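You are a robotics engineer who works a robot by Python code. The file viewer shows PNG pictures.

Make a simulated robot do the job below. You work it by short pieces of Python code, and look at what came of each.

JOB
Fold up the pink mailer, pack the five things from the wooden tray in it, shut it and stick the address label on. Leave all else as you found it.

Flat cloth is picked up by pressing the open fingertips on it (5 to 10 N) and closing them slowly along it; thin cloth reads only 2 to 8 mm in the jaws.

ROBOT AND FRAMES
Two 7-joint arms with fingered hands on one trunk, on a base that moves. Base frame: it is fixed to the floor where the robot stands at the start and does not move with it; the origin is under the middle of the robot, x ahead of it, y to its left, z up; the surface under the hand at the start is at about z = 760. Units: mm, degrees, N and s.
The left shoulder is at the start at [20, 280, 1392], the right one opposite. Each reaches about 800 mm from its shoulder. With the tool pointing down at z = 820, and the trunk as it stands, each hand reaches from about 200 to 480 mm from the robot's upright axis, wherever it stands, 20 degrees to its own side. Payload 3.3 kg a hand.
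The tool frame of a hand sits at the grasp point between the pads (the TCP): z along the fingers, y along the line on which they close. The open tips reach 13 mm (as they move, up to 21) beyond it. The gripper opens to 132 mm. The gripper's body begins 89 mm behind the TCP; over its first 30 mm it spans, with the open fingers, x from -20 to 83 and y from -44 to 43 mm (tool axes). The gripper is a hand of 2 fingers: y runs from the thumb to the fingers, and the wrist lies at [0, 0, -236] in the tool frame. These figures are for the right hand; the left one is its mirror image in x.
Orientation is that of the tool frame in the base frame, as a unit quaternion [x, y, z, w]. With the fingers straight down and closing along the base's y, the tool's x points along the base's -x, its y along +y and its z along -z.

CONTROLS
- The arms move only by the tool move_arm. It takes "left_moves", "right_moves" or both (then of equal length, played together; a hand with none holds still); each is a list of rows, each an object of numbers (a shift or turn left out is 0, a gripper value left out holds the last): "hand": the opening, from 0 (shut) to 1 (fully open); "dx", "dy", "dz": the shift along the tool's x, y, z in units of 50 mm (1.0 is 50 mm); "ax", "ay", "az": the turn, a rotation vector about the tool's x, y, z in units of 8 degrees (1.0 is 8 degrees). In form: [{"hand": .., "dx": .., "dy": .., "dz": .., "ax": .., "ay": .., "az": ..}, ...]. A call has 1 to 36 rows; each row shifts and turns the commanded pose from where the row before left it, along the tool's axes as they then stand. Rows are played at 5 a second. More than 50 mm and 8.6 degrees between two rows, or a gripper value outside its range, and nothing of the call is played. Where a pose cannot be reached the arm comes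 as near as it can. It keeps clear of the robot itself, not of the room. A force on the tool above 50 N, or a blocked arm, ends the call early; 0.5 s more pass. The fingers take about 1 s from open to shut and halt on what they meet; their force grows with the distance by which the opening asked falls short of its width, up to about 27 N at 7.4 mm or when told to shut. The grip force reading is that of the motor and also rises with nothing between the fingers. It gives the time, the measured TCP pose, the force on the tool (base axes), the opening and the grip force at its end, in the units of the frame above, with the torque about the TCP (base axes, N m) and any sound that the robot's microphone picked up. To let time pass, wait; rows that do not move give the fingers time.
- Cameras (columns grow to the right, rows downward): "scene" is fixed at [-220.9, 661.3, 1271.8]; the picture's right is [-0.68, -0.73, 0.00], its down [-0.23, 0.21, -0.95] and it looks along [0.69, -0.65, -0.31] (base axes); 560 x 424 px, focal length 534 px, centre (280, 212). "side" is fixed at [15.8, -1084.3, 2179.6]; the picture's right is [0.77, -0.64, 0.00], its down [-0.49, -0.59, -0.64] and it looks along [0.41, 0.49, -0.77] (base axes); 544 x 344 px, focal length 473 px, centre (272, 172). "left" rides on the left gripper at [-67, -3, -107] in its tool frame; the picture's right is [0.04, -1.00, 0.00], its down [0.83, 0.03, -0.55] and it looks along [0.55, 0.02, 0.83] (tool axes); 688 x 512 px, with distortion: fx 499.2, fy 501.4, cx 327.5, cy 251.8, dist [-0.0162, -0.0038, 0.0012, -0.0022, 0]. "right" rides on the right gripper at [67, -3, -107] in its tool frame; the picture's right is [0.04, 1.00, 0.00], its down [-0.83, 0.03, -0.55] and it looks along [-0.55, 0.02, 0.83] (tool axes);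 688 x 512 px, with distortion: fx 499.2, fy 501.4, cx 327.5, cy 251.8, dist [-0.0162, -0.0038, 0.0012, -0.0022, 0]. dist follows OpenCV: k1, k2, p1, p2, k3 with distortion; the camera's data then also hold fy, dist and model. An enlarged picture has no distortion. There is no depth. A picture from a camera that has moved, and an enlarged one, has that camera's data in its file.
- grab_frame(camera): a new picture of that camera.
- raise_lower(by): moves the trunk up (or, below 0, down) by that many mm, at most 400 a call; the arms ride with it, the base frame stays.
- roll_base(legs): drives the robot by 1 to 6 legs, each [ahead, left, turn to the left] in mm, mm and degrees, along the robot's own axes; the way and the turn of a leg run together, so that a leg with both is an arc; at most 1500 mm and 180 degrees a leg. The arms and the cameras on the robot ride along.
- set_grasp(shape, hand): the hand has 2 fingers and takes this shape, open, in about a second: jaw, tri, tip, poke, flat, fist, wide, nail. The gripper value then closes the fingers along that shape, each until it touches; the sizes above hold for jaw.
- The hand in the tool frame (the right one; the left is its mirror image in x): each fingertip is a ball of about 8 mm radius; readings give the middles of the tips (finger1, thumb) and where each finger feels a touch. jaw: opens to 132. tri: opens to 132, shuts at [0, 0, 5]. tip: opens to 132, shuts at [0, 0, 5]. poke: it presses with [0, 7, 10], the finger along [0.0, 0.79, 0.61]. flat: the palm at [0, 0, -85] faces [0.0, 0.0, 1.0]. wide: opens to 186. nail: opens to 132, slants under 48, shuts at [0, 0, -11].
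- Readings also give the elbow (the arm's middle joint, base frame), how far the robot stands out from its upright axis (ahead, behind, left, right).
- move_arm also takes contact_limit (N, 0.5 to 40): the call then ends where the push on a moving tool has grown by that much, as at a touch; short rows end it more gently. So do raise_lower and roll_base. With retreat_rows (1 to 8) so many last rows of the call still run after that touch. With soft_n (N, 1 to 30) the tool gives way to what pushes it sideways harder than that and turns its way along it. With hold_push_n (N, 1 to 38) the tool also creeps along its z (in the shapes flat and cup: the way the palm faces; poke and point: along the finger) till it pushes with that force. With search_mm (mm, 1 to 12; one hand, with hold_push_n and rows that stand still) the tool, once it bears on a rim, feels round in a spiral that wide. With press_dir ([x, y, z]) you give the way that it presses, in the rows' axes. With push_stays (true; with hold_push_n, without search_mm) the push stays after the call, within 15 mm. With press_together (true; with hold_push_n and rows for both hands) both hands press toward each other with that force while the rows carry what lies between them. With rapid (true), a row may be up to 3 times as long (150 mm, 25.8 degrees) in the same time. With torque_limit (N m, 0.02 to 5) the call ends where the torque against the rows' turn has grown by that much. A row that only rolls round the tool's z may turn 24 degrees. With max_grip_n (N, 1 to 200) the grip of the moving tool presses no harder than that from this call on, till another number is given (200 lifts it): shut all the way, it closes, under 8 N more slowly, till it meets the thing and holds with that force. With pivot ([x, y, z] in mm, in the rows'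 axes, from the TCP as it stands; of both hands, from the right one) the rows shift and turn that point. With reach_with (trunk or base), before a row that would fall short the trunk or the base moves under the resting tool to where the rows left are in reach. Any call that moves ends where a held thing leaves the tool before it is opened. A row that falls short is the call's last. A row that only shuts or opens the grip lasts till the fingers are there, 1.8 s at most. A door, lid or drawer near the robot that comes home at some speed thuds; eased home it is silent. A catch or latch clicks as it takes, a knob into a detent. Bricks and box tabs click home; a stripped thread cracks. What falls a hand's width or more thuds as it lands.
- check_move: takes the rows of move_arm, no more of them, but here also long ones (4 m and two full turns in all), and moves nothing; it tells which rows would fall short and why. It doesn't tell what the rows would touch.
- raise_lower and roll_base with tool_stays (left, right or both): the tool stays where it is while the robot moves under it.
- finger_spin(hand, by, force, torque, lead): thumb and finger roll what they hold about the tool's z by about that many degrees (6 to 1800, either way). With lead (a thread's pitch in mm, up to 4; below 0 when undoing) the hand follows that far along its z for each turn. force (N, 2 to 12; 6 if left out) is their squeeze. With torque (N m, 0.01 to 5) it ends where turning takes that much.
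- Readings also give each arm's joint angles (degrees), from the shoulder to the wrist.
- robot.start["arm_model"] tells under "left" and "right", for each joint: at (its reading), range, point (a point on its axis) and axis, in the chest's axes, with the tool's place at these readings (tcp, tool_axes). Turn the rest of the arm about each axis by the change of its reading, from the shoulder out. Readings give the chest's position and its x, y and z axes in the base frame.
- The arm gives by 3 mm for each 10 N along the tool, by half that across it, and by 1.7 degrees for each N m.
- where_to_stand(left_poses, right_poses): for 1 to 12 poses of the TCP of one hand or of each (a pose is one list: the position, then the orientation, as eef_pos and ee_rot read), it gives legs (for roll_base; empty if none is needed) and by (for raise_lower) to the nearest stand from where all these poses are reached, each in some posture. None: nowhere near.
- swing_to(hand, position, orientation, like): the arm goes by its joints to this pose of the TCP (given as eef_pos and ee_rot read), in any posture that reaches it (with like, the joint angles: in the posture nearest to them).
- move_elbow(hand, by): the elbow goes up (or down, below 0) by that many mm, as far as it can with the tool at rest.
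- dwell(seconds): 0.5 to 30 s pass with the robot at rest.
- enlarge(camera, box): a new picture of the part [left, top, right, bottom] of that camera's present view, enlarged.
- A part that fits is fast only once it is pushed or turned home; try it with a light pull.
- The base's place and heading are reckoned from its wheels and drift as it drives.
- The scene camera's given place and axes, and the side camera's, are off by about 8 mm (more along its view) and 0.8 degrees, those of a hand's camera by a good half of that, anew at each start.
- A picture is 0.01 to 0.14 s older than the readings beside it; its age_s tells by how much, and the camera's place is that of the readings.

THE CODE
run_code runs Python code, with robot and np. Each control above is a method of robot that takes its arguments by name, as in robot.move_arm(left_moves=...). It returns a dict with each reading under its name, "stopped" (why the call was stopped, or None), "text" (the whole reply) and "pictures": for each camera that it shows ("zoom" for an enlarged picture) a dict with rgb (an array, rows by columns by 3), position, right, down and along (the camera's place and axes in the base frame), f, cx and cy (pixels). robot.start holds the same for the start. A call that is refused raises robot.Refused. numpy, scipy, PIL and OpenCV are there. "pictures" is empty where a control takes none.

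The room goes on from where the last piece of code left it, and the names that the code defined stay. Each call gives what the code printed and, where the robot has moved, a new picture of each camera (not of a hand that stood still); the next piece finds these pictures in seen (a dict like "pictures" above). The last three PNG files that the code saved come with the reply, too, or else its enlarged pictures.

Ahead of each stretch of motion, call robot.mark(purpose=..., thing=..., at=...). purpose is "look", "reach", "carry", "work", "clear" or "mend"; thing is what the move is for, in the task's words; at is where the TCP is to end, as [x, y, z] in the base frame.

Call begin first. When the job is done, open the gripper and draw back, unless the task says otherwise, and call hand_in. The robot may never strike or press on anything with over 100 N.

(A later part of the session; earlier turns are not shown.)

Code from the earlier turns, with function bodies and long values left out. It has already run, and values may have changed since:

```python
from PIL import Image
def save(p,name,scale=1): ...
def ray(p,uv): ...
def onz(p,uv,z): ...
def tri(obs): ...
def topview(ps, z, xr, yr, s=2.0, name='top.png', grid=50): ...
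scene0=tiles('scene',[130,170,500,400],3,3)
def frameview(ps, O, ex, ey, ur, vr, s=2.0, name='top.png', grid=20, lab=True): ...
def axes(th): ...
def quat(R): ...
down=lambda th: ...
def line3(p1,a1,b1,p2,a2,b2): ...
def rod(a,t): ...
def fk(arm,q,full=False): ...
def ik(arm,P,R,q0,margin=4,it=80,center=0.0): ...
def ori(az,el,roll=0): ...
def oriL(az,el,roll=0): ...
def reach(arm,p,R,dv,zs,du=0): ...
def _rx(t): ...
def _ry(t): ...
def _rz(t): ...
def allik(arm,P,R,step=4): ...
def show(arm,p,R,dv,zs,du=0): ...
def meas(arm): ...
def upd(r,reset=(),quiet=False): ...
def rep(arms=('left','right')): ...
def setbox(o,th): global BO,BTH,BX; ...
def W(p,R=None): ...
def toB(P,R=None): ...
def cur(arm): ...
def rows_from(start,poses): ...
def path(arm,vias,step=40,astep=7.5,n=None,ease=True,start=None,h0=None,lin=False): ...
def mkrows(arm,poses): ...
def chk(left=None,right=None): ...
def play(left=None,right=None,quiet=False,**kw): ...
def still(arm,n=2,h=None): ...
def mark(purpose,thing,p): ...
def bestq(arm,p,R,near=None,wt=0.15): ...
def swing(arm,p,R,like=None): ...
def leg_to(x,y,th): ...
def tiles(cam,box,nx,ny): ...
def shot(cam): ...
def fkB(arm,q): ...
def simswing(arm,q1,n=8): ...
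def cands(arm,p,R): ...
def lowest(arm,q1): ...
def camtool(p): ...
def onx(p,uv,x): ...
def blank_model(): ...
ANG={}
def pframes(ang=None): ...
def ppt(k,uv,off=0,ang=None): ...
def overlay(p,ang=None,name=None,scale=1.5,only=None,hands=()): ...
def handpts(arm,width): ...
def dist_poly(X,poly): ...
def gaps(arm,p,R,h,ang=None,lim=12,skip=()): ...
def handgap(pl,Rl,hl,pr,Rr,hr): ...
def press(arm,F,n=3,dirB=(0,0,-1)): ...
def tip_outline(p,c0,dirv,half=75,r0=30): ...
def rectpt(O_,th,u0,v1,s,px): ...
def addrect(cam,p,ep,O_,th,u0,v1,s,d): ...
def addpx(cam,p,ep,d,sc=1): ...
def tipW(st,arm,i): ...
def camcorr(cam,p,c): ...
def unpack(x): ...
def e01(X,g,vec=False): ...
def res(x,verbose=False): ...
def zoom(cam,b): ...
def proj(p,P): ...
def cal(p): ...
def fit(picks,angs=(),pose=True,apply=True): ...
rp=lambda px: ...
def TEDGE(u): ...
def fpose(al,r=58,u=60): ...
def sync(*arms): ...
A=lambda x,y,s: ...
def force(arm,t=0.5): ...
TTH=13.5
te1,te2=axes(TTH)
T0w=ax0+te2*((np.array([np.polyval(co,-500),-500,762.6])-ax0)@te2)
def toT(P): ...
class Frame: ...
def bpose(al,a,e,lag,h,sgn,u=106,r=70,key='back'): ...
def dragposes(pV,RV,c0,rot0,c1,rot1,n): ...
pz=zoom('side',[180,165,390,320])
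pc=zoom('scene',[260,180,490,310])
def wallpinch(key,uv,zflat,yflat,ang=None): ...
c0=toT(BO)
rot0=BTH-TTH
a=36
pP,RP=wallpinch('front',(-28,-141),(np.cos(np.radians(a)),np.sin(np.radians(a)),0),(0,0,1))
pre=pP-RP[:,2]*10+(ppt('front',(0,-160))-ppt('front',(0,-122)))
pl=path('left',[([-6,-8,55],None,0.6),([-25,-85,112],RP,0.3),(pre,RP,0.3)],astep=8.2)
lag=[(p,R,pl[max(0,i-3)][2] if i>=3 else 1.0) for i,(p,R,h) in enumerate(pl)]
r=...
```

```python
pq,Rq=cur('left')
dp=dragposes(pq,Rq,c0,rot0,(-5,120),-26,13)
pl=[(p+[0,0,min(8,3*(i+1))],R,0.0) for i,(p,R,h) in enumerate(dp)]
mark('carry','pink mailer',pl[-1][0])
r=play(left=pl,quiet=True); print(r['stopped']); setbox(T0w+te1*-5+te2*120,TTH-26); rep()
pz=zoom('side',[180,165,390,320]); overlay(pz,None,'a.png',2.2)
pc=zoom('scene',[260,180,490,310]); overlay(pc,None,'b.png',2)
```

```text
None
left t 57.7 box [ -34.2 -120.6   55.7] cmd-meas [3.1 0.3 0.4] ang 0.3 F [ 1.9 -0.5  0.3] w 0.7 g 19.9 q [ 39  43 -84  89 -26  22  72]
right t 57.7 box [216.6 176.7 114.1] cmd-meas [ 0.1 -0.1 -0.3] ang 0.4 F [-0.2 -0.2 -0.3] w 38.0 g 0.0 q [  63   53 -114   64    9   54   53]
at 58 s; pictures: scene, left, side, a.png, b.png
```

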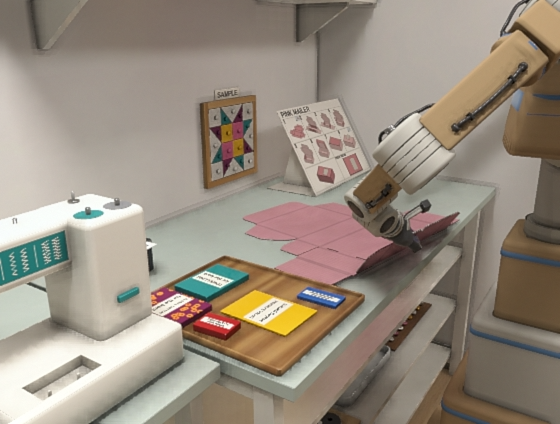

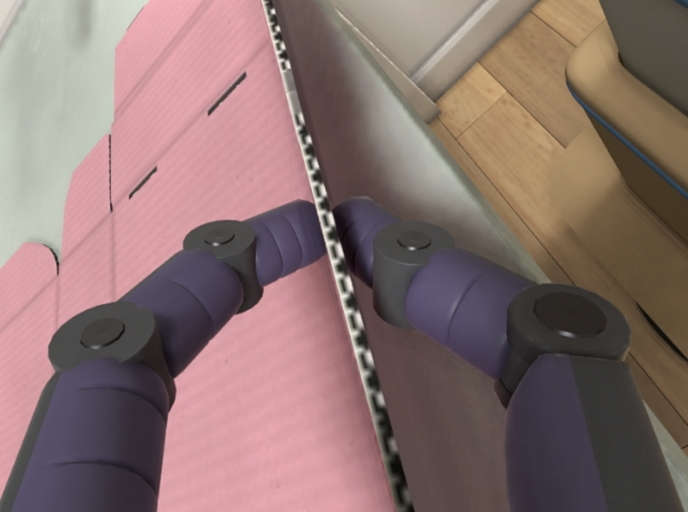

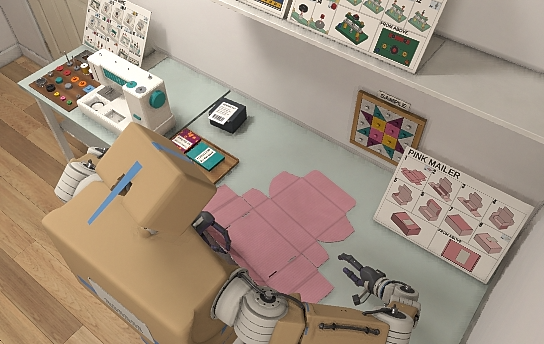

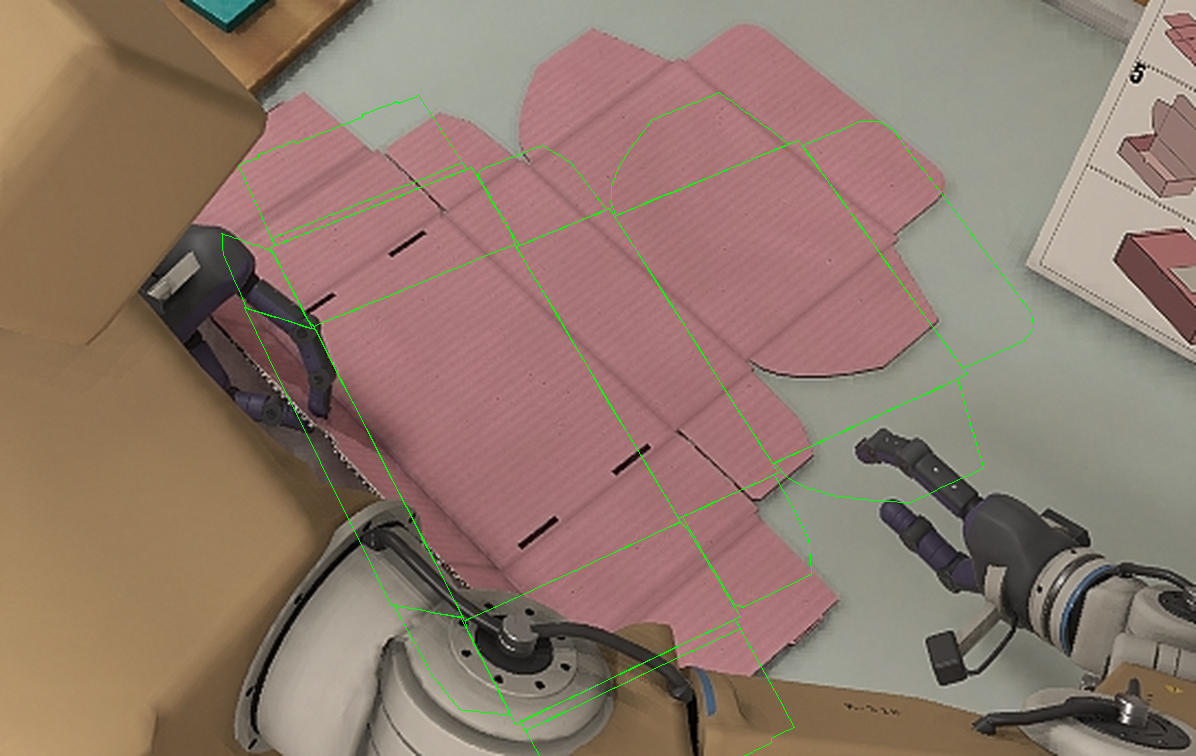

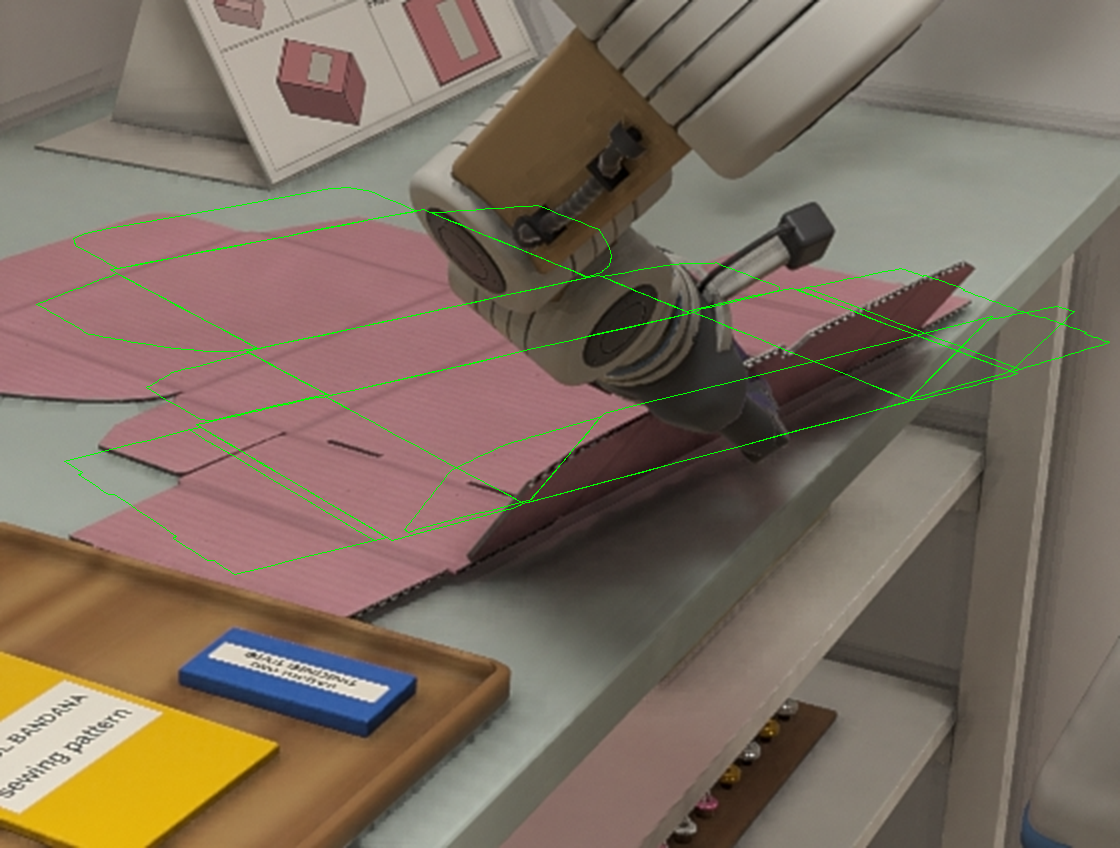

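```python
fit([(pz,A(631,459,2.2),'base',(121.9,43.3)),(pz,A(407,243,2.2),'base',(-121.9,43.3)),(pz,A(937,320,2.2),'wingR',(186,288.8)),(pz,A(592,29,2.2),'wingL',(-186,288.8)),(pz,A(836,598,2.2),'inR',(289.1,76)),(pz,A(302,93,2.2),'inL',(-289.1,76)),(pc,A(355,447,2),'base',(-121.9,43.3))])
print(toT(BO),BTH-TTH); rep()
sc=tiles('scene',[130,240,390,390],2,2)
a=frameview([cal({**p,'cam':'scene'}) for p in scene0],T0w+[0,0,18],te1,te2,(-720,-240),(-30,450),1.2,None,grid=50)
b=frameview([cal(p) for p in sc],T0w+[0,0,18],te1,te2,(-720,-240),(-30,450),1.2,None,grid=50)
Image.fromarray(np.hstack([np.array(a),np.array(b)])).save('a.png')
```

```text
shift [-34.3  -1.3  15.2] {} res [1.4 1.5 0.5 0.8 1.4 1.5 3.5]
[-36.43510819 133.89871891   0.        ] -10.844887714040693
left t 57.7 box [ -31.  -115.2   55.7] cmd-meas [ 3.1 -0.5  0.4] ang 0.3 F [ 1.7 -1.   0.3] w 0.7 g 19.9 q [ 39  43 -84  89 -26  22  72]
right t 57.7 box [288.8 106.2 114.1] cmd-meas [ 0.1 -0.1 -0.3] ang 0.4 F [-0.2 -0.2 -0.3] w 38.0 g 0.0 q [  63   53 -114   64    9   54   53]
at 58 s; pictures: a.png
```

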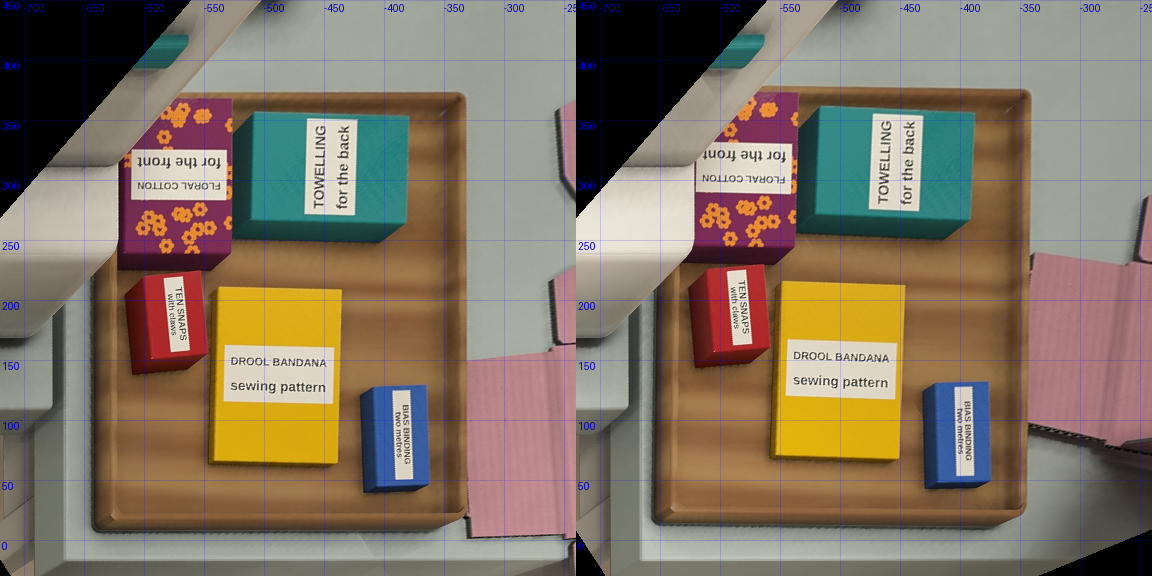

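```python
r=upd(robot.dwell(seconds=0.6),quiet=True); print([ (k,v) for k,v in r.items() if k.startswith('left') and k not in('left_joint angles',)])
for uT,vT,rot,dz in((-10,110,-11,0),(-10,110,-11,-80),(-10,115,-18,0),(-10,115,-18,-60)):
  with Frame(uT,vT,rot,dz):
    print(uT,vT,rot,dz)
    for al,a,e,lag,h,up in((0,12,22,0,0.3,28),(30,15,18,5,0.2,0),(60,15,8,10,0.1,0),(152,16,-20,25,0.04,0)):
        p,R=bpose(al,a,e,lag,h,-1); print(al,bestq('right',p+[0,0,up],R))
```

```text
[('left_eef_pos', [407.1, -353.7, 818.4]), ('left_ee_rot', [0.748, 0.415, -0.15, 0.496]), ('left_contact_force', [-0.7, -2.0, -0.4]), ('left_mean force', [0.0, -1.59, -0.91]), ('left_moment', [0.02, 0.01, 0.08]), ('left_width', 0.7), ('left_grasp_force', 19.4), ('left_shape', 'jaw'), ('left_fingertips', [[0.3, 6.2, 3.8], [-0.4, -6.8, 3.7]]), ('left_touch', [[-0.9, 2.1, 6.0], [1.8, -1.5, 2.8]]), ('left_elbow', [198.3, -16.0, 1093.9])]
-10 110 -11 0
0 None
30 None
60 (array([ 48.,  27., -94.,  40.,  -1.,  57.,  -4.]), 38, array([409., -63., 324.]))
152 (array([ 33.,  42., -80.,  79., -12.,  23., -92.]), 65, array([ 493., -118.,  313.]))
-10 110 -11 -80
0 (array([  56.,   -3.,   71.,   20.,    2.,  -95., -124.]), 18, array([312., -38., 270.]))
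30 (array([ 60.,  33., -92.,  54., -20.,  48.,  16.]), 52, array([432., -34., 296.]))
60 (array([ 52.,  41., -83.,  68., -17.,  42.,  -8.]), 64, array([473., -60., 283.]))
152 (array([ 24.,  47., -54.,  98., -31.,  11., -92.]), 46, array([ 523., -143.,  239.]))
-10 115 -18 0
0 None
30 (array([ 50.,  27., -98.,  42.,   0.,  49.,  24.]), 40, array([419., -14., 329.]))
60 (array([ 44.,  35., -90.,  57.,   2.,  43.,  -4.]), 55, array([463., -30., 323.]))
152 (array([  12.,   39.,  -50.,   85.,  -25.,   12., -104.]), 59, array([ 515., -124.,  277.]))
-10 115 -18 -60
0 (array([  60.,   28., -106.,   42.,    1.,   58.,   56.]), 40, array([414.,  12., 306.]))
30 (array([ 52.,  38., -85.,  63., -17.,  38.,  16.]), 61, array([468.,  -6., 298.]))
60 (array([ 44.,  44., -78.,  75., -12.,  34.,  -8.]), 67, array([503., -31., 286.]))
152 (array([   7.,   40.,  -35.,  100.,  -36.,    3., -100.]), 44, array([ 531., -139.,  219.]))
at 58 s; pictures: scene, side
```

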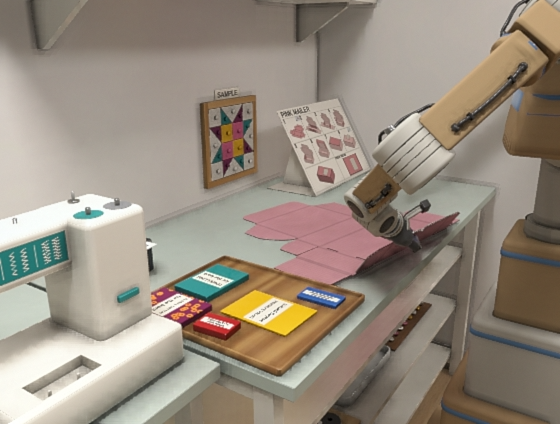

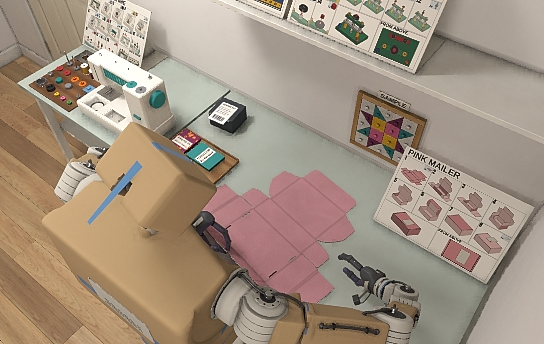

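```python
pq,Rq=cur('left')
sh=BX.T@(te1*14+te2*-12)
R1=rod([0,0,1],np.radians(-13))@Rq
R2=rod([0,0,1],np.radians(-15))@rod([1,0,0],np.radians(-12))@Rq
pl=path('left',[(pq+sh+[0,0,22],R1,0.0),(pq+sh*1.1+[0,0,85],R2,0.0)],step=16,astep=4)
chk(left=pl)
mark('carry','pink mailer',pl[-1][0])
r=play(left=pl,quiet=True); print(r['stopped'],r['left_moment']); rep()
pz=zoom('side',[180,150,390,320]); save(pz,'a.png',2.2)
pc=zoom('scene',[230,170,490,320]); save(pc,'b.png',2); pR8=shot('right'); save(pR8,'c.png')
```

```text
left_moves 9 every row is in reach
left fingertips at the last pose, as now bent (base frame): [[401.0, -379.0, 905.0], [390.0, -374.0, 899.0]]
None [-0.04, -0.06, 0.04]
left t 60.6 box [ -12.3 -126.6  139.8] cmd-meas [2.  0.9 1.3] ang 0.3 F [ 0.2 -0.3 -1. ] w 0.7 g 20.0 q [ 58  39 -86  93 -47  30  86]
right t 60.6 box [288.7 106.1 114. ] cmd-meas [ 0.2 -0.  -0.2] ang 0.4 F [-0.2  0.5 -0.1] w 38.0 g 0.0 q [  63   53 -114   64    9   54   53]
at 61 s; pictures: scene, left, side, a.png, b.png, c.png
```

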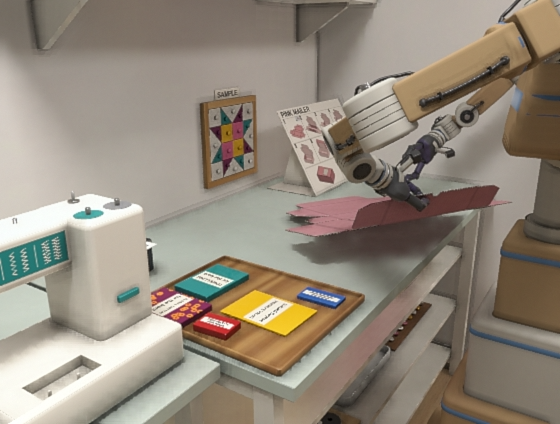

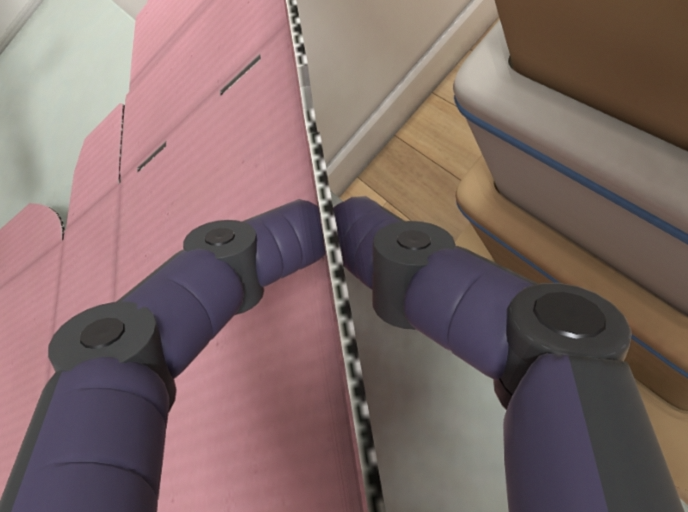

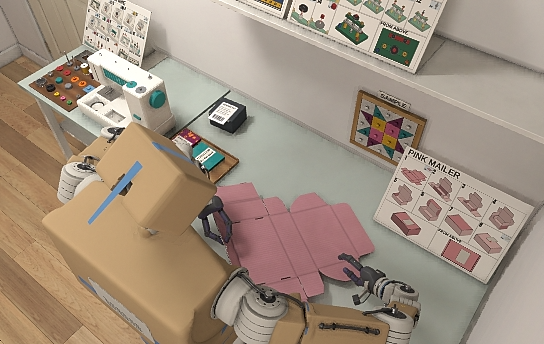

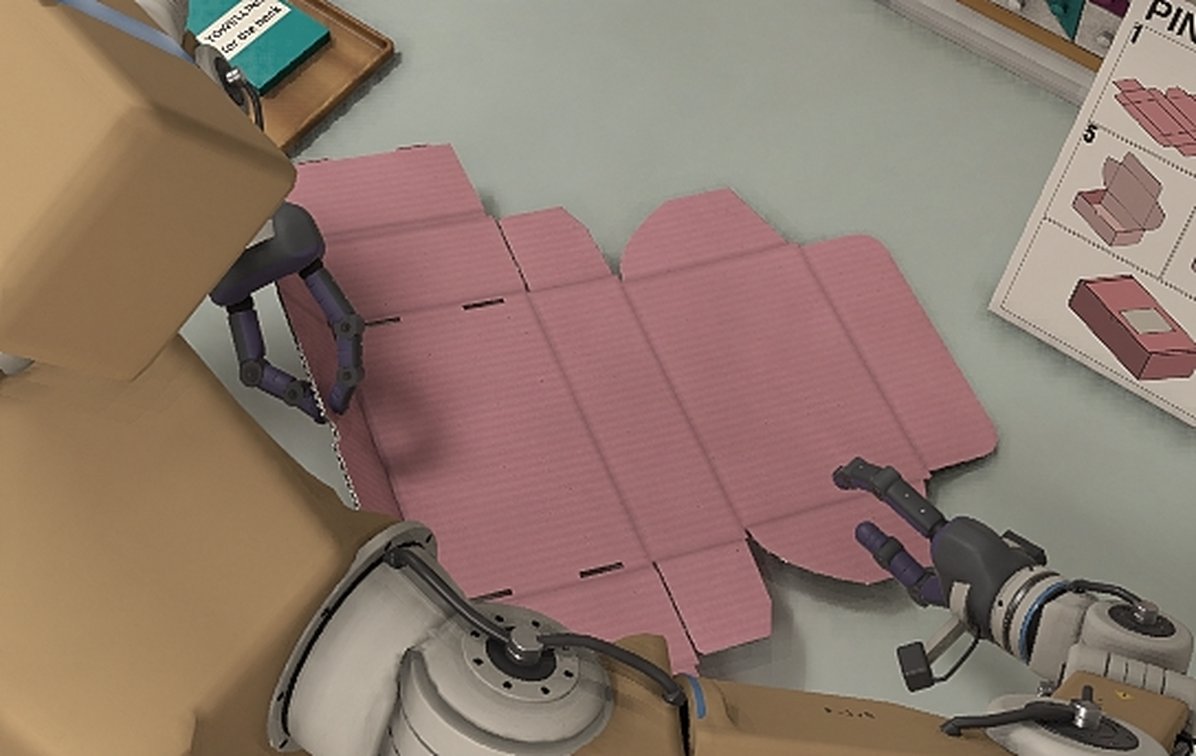

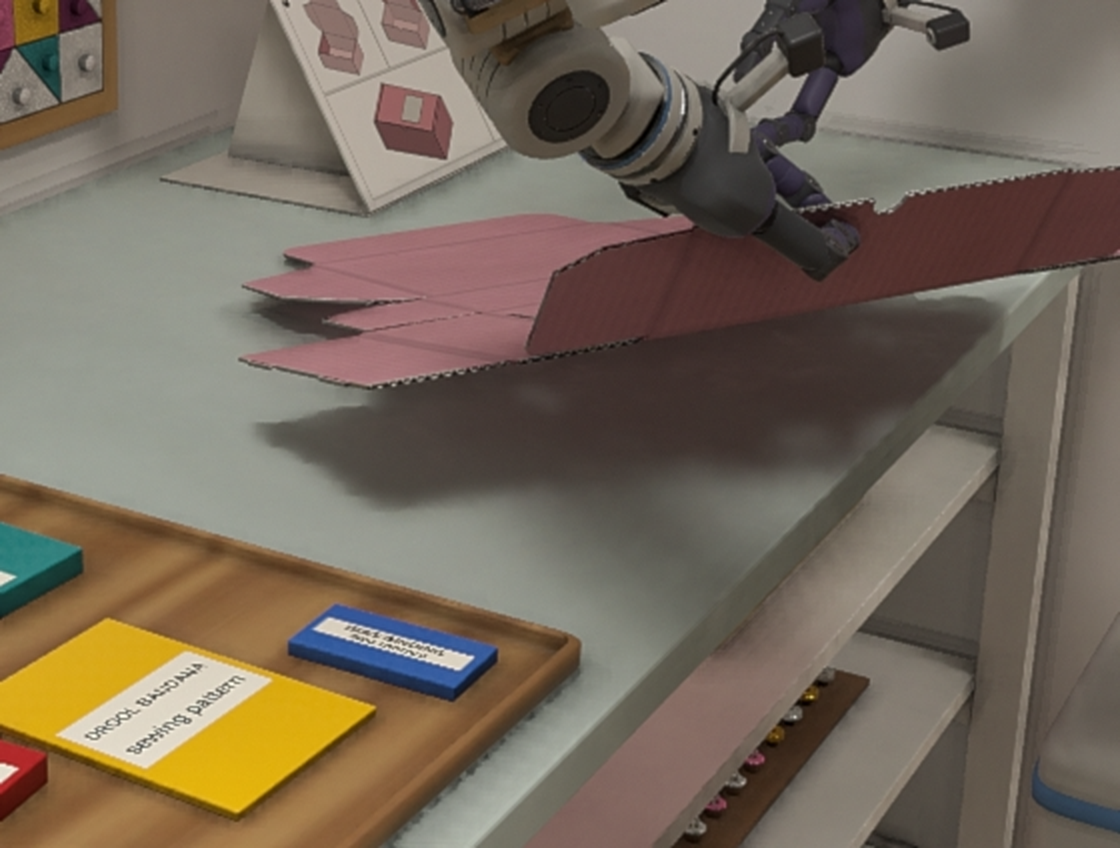

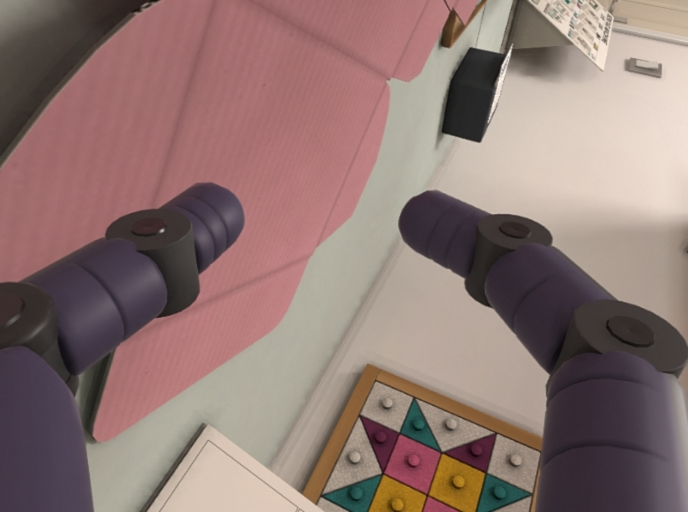

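```python
_pf0=pframes
def pframes(ang=None):
    a={**ANG,**(ang or {})}; T=_pf0(ang)
    if any(a.get(k,0) for k in('pitch','roll','z')):
        Rb=rod([1,0,0],np.radians(a.get('pitch',0)))@rod([0,1,0],np.radians(a.get('roll',0))); tb=np.array([0,0,a.get('z',0.)])
        T={k:(Rb@R,Rb@t+tb) for k,(R,t) in T.items()}
    return T
setbox(T0w+te1*-5+te2*120,TTH-30); ANG.update(pitch=-13,z=80,roll=0,back=3,lid=2,tuck=2)
pL5=shot('left')
fit([(pz,A(601,570,2.2),'base',(121.9,43.3)),(pz,A(483,303,2.2),'base',(-121.9,43.3)),(pz,A(726,189,2.2),'wingL',(-186,288.8)),(pz,A(449,144,2.2),'inL',(-289.1,76)),(pz,A(771,636,2.2),'beR',(202,141)),(pz,A(562,207,2.2),'beL',(-202,141)),(pz,A(749,532,2.2),'back',(119,160)),(pz,A(930,474,2.2),'lid',(112,320.2)),(pz,A(803,246,2.2),'lid',(-112,320.2)),
(pc,A(244,286,2),'wingL',(-186,288.8)),(pc,A(240,359,2),'inL',(-289.1,76)),(pc,A(371,386,2),'inL',(-289.1,-76)),(pc,A(554,272,2),'feL',(-202,-141),0),(pc,A(887,212,2),'front',(0,-149.2),0),
(pR8,(389,79),'lid',(-117.8,160)),(pR8,(316,247),'lid',(-117.8,316)),(pR8,(95,440),'wingR',(186,288.8)),(pL5,(151,158),'base',(121.9,43.3)),(pL5,(240,75),'base',(121.9,-43.3))],['pitch','roll','z','back','lid','front','sideL'])
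print(toT(BO),BTH-TTH); rep()
overlay(pR8,None,'a.png',1.2); overlay(pz,None,'b.png',2)
```

```text
shift [ 29.5 -23.2  -1.9] {'pitch': -13.6, 'roll': -3.2, 'z': 69.6, 'back': 8.8, 'lid': -1.4, 'front': 53.3, 'sideL': 5.1} res [ 1.1  7.3  3.3  3.6  6.   6.7  6.2 11.7  1.8  5.1  1.4  1.5 10.   5.6  3.6  9.2 28.9  7.   7.1]
[ 8.97175177 85.20114714  0.        ] -31.902801808185625
left t 60.6 box [ -30.3 -105.3  139.8] cmd-meas [1.5 1.6 1.3] ang 0.3 F [ 0.3 -0.2 -1. ] w 0.7 g 20.0 q [ 58  39 -86  93 -47  30  86]
right t 60.6 box [167. 220. 114.] cmd-meas [ 0.2  0.1 -0.2] ang 0.4 F [-0.3  0.4 -0.1] w 38.0 g 0.0 q [  63   53 -114   64    9   54   53]
at 61 s; pictures: a.png, b.png
```

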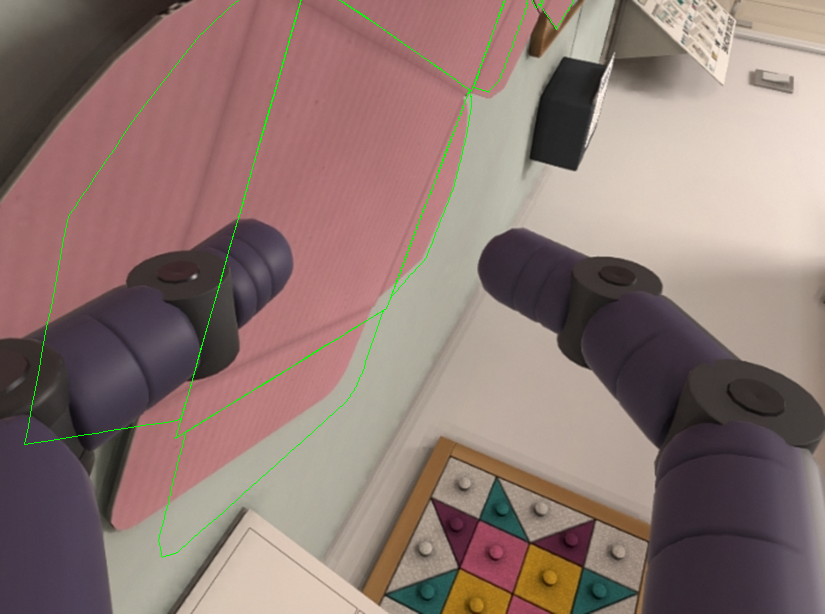

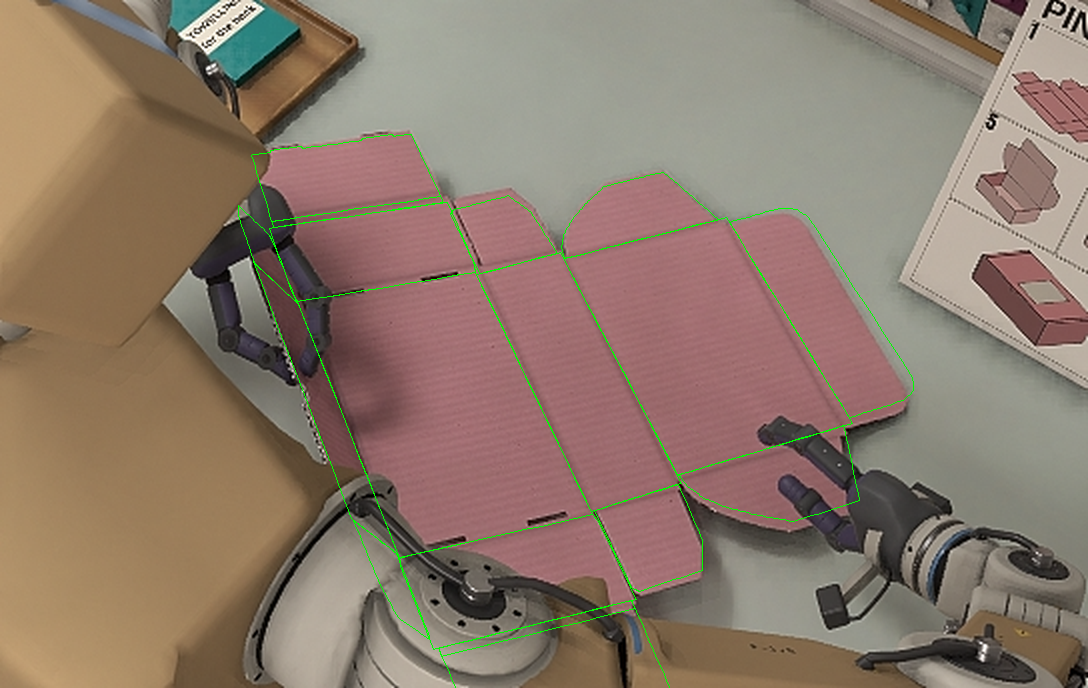

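```python
fit([(pz,A(601,570,2.2),'base',(121.9,43.3)),(pz,A(483,303,2.2),'base',(-121.9,43.3)),(pz,A(726,189,2.2),'wingL',(-186,288.8)),(pz,A(449,144,2.2),'inL',(-289.1,76)),(pz,A(771,636,2.2),'beR',(202,141)),(pz,A(562,207,2.2),'beL',(-202,141)),(pz,A(749,532,2.2),'back',(119,160)),(pz,A(930,474,2.2),'lid',(112,320.2)),(pz,A(803,246,2.2),'lid',(-112,320.2)),
(pc,A(244,286,2),'wingL',(-186,288.8)),(pc,A(240,359,2),'inL',(-289.1,76)),(pc,A(371,386,2),'inL',(-289.1,-76)),(pc,A(554,272,2),'feL',(-202,-141),0),(pc,A(887,212,2),'front',(0,-149.2),0),
(pR8,(389,79),'lid',(-117.8,160)),(pR8,(316,247),'lid',(-117.8,316)),(pL5,(151,158),'base',(121.9,43.3)),(pL5,(240,75),'base',(121.9,-43.3))],['pitch','roll','z','back','lid','front','sideL'])
print(toT(BO),BTH-TTH); rep()
print('tuck end',ppt('tuck',(100,391)),ppt('tuck',(-100,391)),'apex',ppt('back',(120,160)),'front crease',ppt('base',(0,-81)))
overlay(pR8,None,'a.png',1.2)
def bpose(al,a,e,lag,h,sgn=-1,u=106,r=70,gap=0,ang=None):
    Rw=ori(90+a,e,sgn*90+lag); tip=np.array([0,sgn*(8.3+66*h),5.])
    pw=np.array([u,81.3+r,-10.3-gap])-Rw@tip
    Rk,tk=pframes({**(ang or {}),**({} if al is None else {'back':al})})['back']; return Rk@pw+tk,Rk@Rw
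for back in(0,30,60,90):
    p,R=bpose(None,15,14,0,0.3,gap=5); p=p-R[:,2]*back*0+(pframes()['back'][0]@[np.cos(0.26),np.sin(0.26),0])*back; print(back,p.round(0),gaps('right',p,R,0.3),bestq('right',p,R))
```

```text
shift [-0.8  2.2  0.7] {'pitch': -12.9, 'roll': 0.5, 'z': 68.9, 'back': 1.4, 'lid': 2.1, 'front': 51.1, 'sideL': -1.2} res [1.6 1.4 2.3 1.  0.6 1.4 2.8 1.8 3.2 1.4 0.6 0.8 1.5 1.1 1.8 2.1 0.8 1.6]
[ 9.5101889  87.50476655  0.        ] -31.156720444106313
left t 60.6 box [ -30.9 -107.1  139.8] cmd-meas [1.5 1.6 1.3] ang 0.3 F [ 0.3 -0.2 -1. ] w 0.7 g 20.0 q [ 58  39 -86  93 -47  30  86]
right t 60.6 box [170.6 215.6 114. ] cmd-meas [ 0.2  0.1 -0.2] ang 0.4 F [-0.3  0.4 -0.1] w 38.0 g 0.0 q [  63   53 -114   64    9   54   53]
tuck end [100.13541266 384.30575719  -1.4948559 ] [-99.85839817 384.65572393   0.03914328] apex [120.00346919 155.9623816   33.31671731] front crease [ -0.00786707 -79.19334969  85.9713757 ]
0 [104. 150.  49.] {'back': (5.2, 't2.5'), 'lid': (7.5, 't2.5'), 'beR': (8.0, 't0.2'), 'wingR': (8.8, 't2.3'), 'table': (-2.7, 't0.5')} (array([ 38.,  31., -85.,  36.,   0.,  68.,  52.]), 34, array([415.,  70., 299.]))
30 [133. 157.  47.] {'back': (7.9, 't2.5'), 'beR': (5.4, 't2.5'), 'wingR': (6.5, 't2.5'), 'table': (-4.5, 't0.5')} (array([ 37.,  32., -85.,  32.,   1.,  73.,  52.]), 30, array([423.,  69., 299.]))
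60 [162. 165.  46.] {'beR': (9.9, 't2.5'), 'table': (-6.2, 't0.5')} (array([ 37.,  32., -85.,  26.,   2.,  79.,  52.]), 24, array([423.,  66., 296.]))
90 [191. 172.  44.] {'table': (-8.0, 't0.5')} None
at 61 s; pictures: a.png
```

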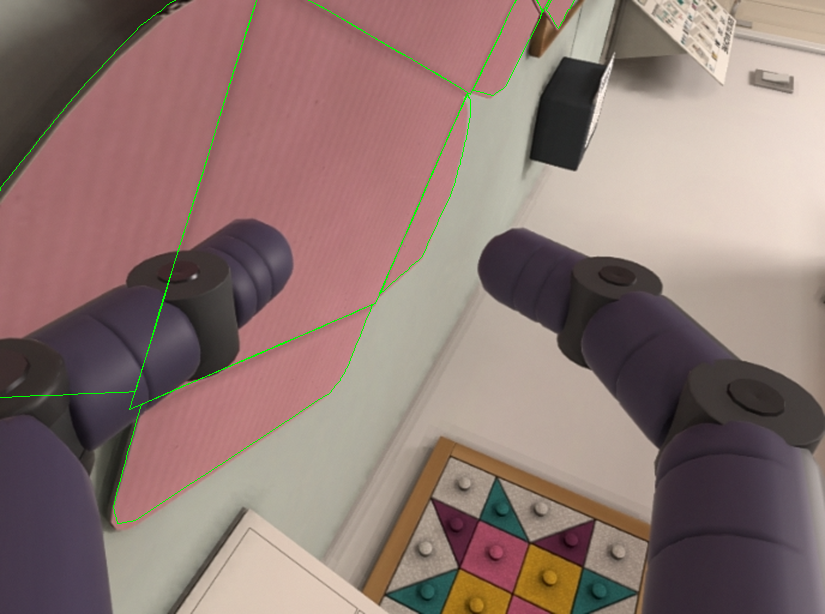

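```python
Rk=pframes()['back'][0]; dn=Rk@[np.cos(0.24),np.sin(0.24),0]
pK,RK=bpose(None,14,21,0,0.3,gap=3,u=105,r=70)
pr=path('right',[(pK+dn*72+[0,8,42],RK,0.3),(pK+dn*62+[0,0,4],RK,0.3),(pK+dn*25+[0,0,0.5],RK,0.3),(pK,RK,0.3)],step=20,astep=6)
for x in pr: print(x[0].round(0),gaps('right',*x,lim=8))
chk(right=pr)
```

```text
[171. 206. 112.] {}
[171. 192. 106.] {}
[170. 181.  97.] {}
[170. 173.  87.] {}
[166. 168.  66.] {'beR': (5.2, 't2.5')}
[160. 164.  52.] {'beR': (4.9, 't2.5'), 'table': (6.5, 't0.5')}
[146. 160.  50.] {'beR': (3.0, 't2.5'), 'wingR': (6.8, 't2.5'), 'table': (5.4, 't0.5')}
[125. 155.  50.] {'back': (3.6, 't2.5'), 'beR': (2.7, 't2.5'), 'wingR': (4.0, 't2.5'), 'table': (5.0, 't0.5')}
[108. 151.  50.] {'back': (3.2, 't2.5'), 'lid': (4.6, 't2.4'), 'beR': (4.2, 't2.2'), 'wingR': (5.2, 't2.4'), 'table': (5.4, 't0.5')}
[100. 149.  51.] {'back': (3.2, 't2.5'), 'lid': (5.1, 't2.2'), 'beR': (2.8, 't0.3'), 'wingR': (5.6, 't2.2'), 'table': (5.8, 't0.5')}
right_moves 10 every row is in reach
right fingertips at the last pose, as now bent (base frame): [[605.0, -563.0, 839.0], [594.0, -579.0, 787.0]]
at 61 s; pictures: scene, side
```

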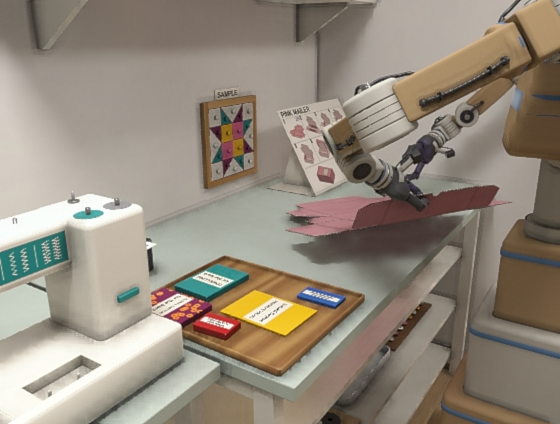

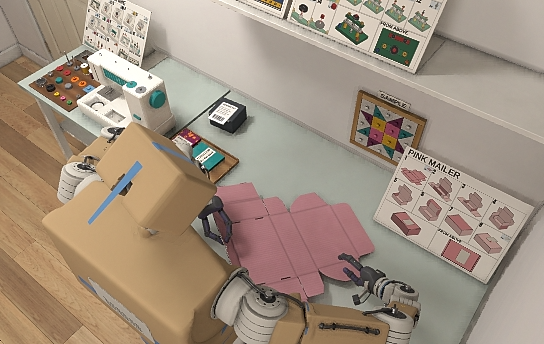

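```python
sync('right')
pr=path('right',[(pK+dn*76+[0,8,42],RK,0.3),(pK+dn*68+[0,1,3],RK,0.3)],step=22,astep=6)
mark('reach','pink mailer back wall',pK)
r=play(right=pr,quiet=True); rep(['right']); sync('right')
pR9=shot('right'); overlay(pR9,None,'a.png',1.3)
```

```text
right t 63.0 box [165.1 166.1  51.5] cmd-meas [ 0.8 -0.1 -1.3] ang 0.3 F [ 0.3 -0.3  1.2] w 38.4 g 0.1 q [ 41  44 -98  49  13  62  63]
at 63 s; pictures: scene, right, side, a.png
```

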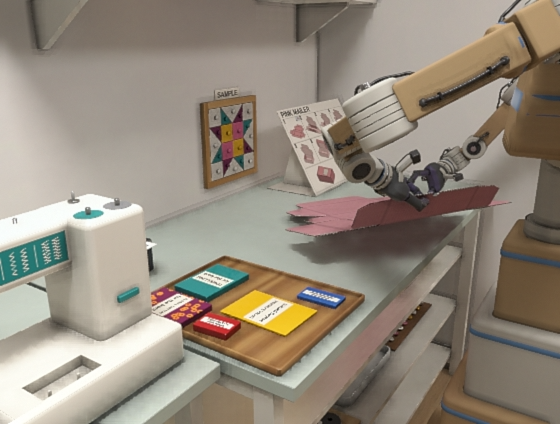

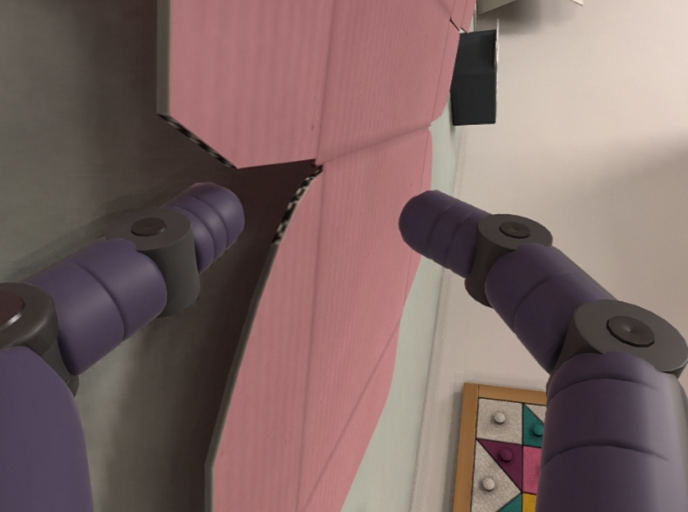

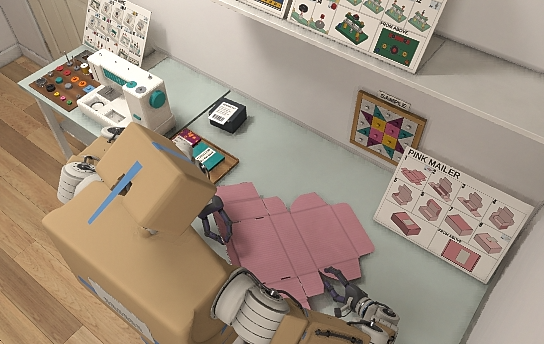

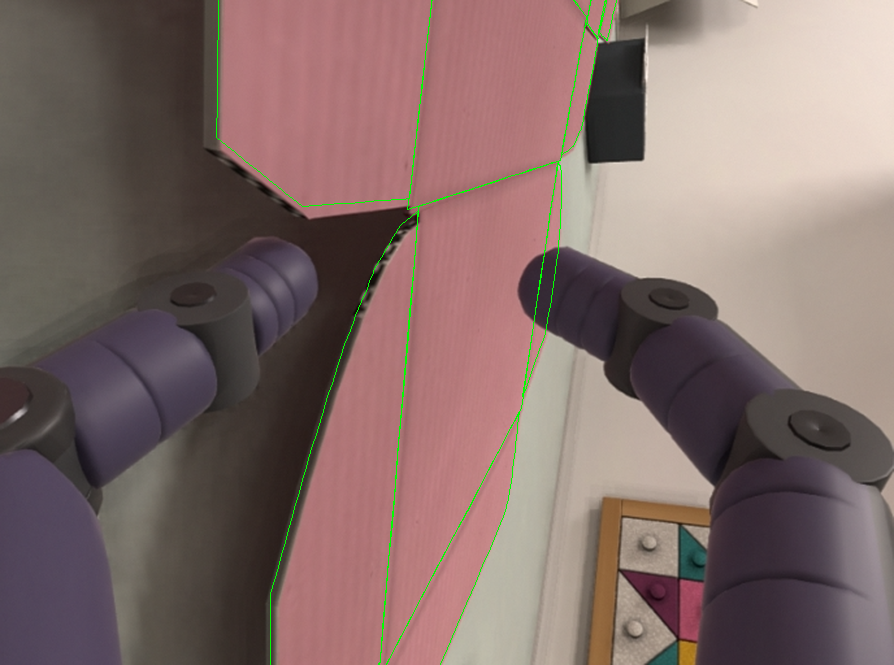

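```python
pr=path('right',[(pK+dn*25+[0,1,0.5],RK,0.3),(pK+[0,1,0.5],RK,0.3)],step=18)
r=play(right=pr,quiet=True); rep(['right']); sync('right')
Tn=pframes()['base']; pq,Rq=toB(*meas('left'))
pq_b=Tn[0].T@(pq-Tn[1]); Rq_b=Tn[0].T@Rq
pl=[];pr=[];pk0=cur('right')[0]
for t in np.linspace(0,1,9)[1:]:
    s=t*t*(3-2*t); fz=86*(1-s)-1*s; hook=ppt('back',(105,151.3))[2]+2*s
    tau=np.arcsin((hook-fz)/232.6); Rb=rod([1,0,0],tau)
    hookp=np.array([0,ppt('back',(105,151.3))[1]+33*s,hook]); tb=hookp-Rb@[0,151.3,-1]
    pl.append((Rb@pq_b+tb,rod([0,0,1],np.radians(7*s))@Rb@Rq_b,0.0))
    pr.append((pk0+[0,33*s,5*min(1,2*s)],RK,0.3))
print(pl[-1][0],np.degrees(tau),tb); chk(left=pl,right=pr)
```

```text
right t 64.5 box [ 99.6 150.5  50.8] cmd-meas [ 0.3 -0.2  0.6] ang 0.2 F [-0.4  0.4  0.3] w 38.4 g 0.1 q [ 44  38 -99  52  10  53  63]
[-31.90757697 -95.52611983  39.27374665] 9.442573905257017 [ 0.         31.04801213 13.32444676]
left_moves 8 every row is in reach
left fingertips at the last pose, as now bent (base frame): [[411.0, -379.0, 805.0], [403.0, -376.0, 795.0]]
right_moves 8 every row is in reach
right fingertips at the last pose, as now bent (base frame): [[637.0, -574.0, 842.0], [627.0, -590.0, 791.0]]
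at 64 s; pictures: scene, right, side
```

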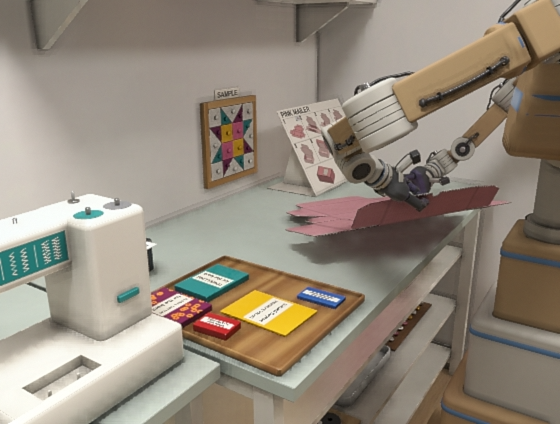

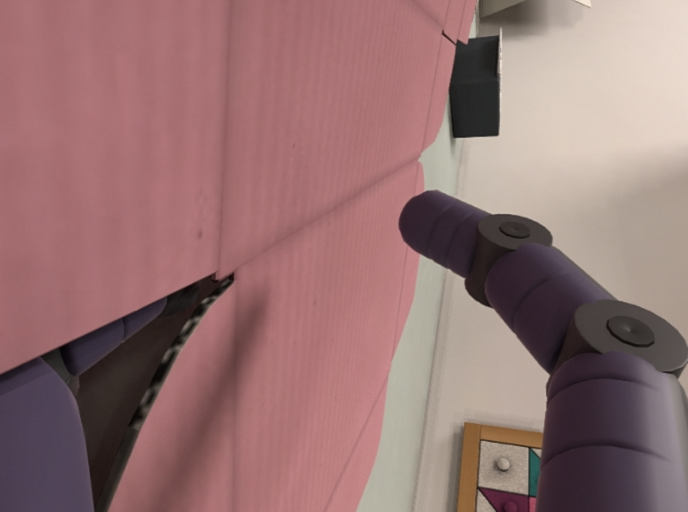

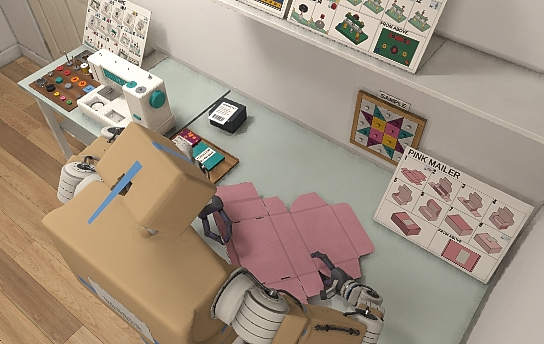

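```python
Rw0=ori(104,21,-90); pl=[];pr=[]
for t in np.linspace(0,1,9)[1:]:
    s=t*t*(3-2*t); fz=86*(1-s)-1*s; hook=ppt('back',(105,151.3))[2]+1*s
    tau=np.arcsin((hook-fz)/232.6); Rb=rod([1,0,0],tau)
    hookp=np.array([0,ppt('back',(105,151.3))[1]+33*s,hook]); tb=hookp-Rb@[0,151.3,-1]
    pl.append((Rb@pq_b+tb,rod([0,0,1],np.radians(7*s))@Rb@Rq_b,0.0))
    h=0.3-0.12*s; pw_=np.array([105,152.3,-10.3-3*max(0,1-3*s)])-Rw0@[0,-(8.3+66*h),5.]
    pr.append((Rb@pw_+tb,Rb@Rw0,h))
print([x[0].round(0) for x in pr]); chk(right=pr)
mark('carry','pink mailer',pl[-1][0])
r=play(left=pl,right=pr,quiet=True); print(r['stopped'],r['left_moment'],r.get('right_touch'))
setbox(W([0,tb[1],0]),BTH); ANG.update(pitch=np.degrees(tau),z=tb[2],roll=0,back=0,lid=0,tuck=0,sideL=0); rep()
pz=zoom('side',[180,150,390,320]); overlay(pz,None,'a.png',2)
pc=zoom('scene',[260,160,490,300]); overlay(pc,None,'b.png',2); pR10=shot('right'); pL6=shot('left')
```

```text
[array([100., 152.,  51.]), array([100., 155.,  51.]), array([101., 159.,  52.]), array([101., 164.,  51.]), array([102., 170.,  50.]), array([102., 174.,  48.]), array([102., 178.,  48.]), array([103., 179.,  47.])]
right_moves 8 every row is in reach
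right fingertips at the last pose, as now bent (base frame): [[624.0, -572.0, 833.0], [631.0, -594.0, 783.0]]
None [-0.02, -0.03, 0.0] [None, [-0.4, -12.5, 2.6]]
left t 66.6 box [ -33.1 -128.    40.4] cmd-meas [ 1.2  1.5 -0.9] ang 0.2 F [ 0.3 -0.   1. ] w 0.7 g 20.0 q [ 40  36 -88  78 -25  32  58]
right t 66.6 box [104.3 145.9  46.9] cmd-meas [-1.8  2.2  0.5] ang 0.2 F [ 0.4  0.3 -0.9] w 24.5 g 0.0 q [  48   42 -105   60   14   40   48]
at 67 s; pictures: scene, right, left, side, a.png, b.png
```

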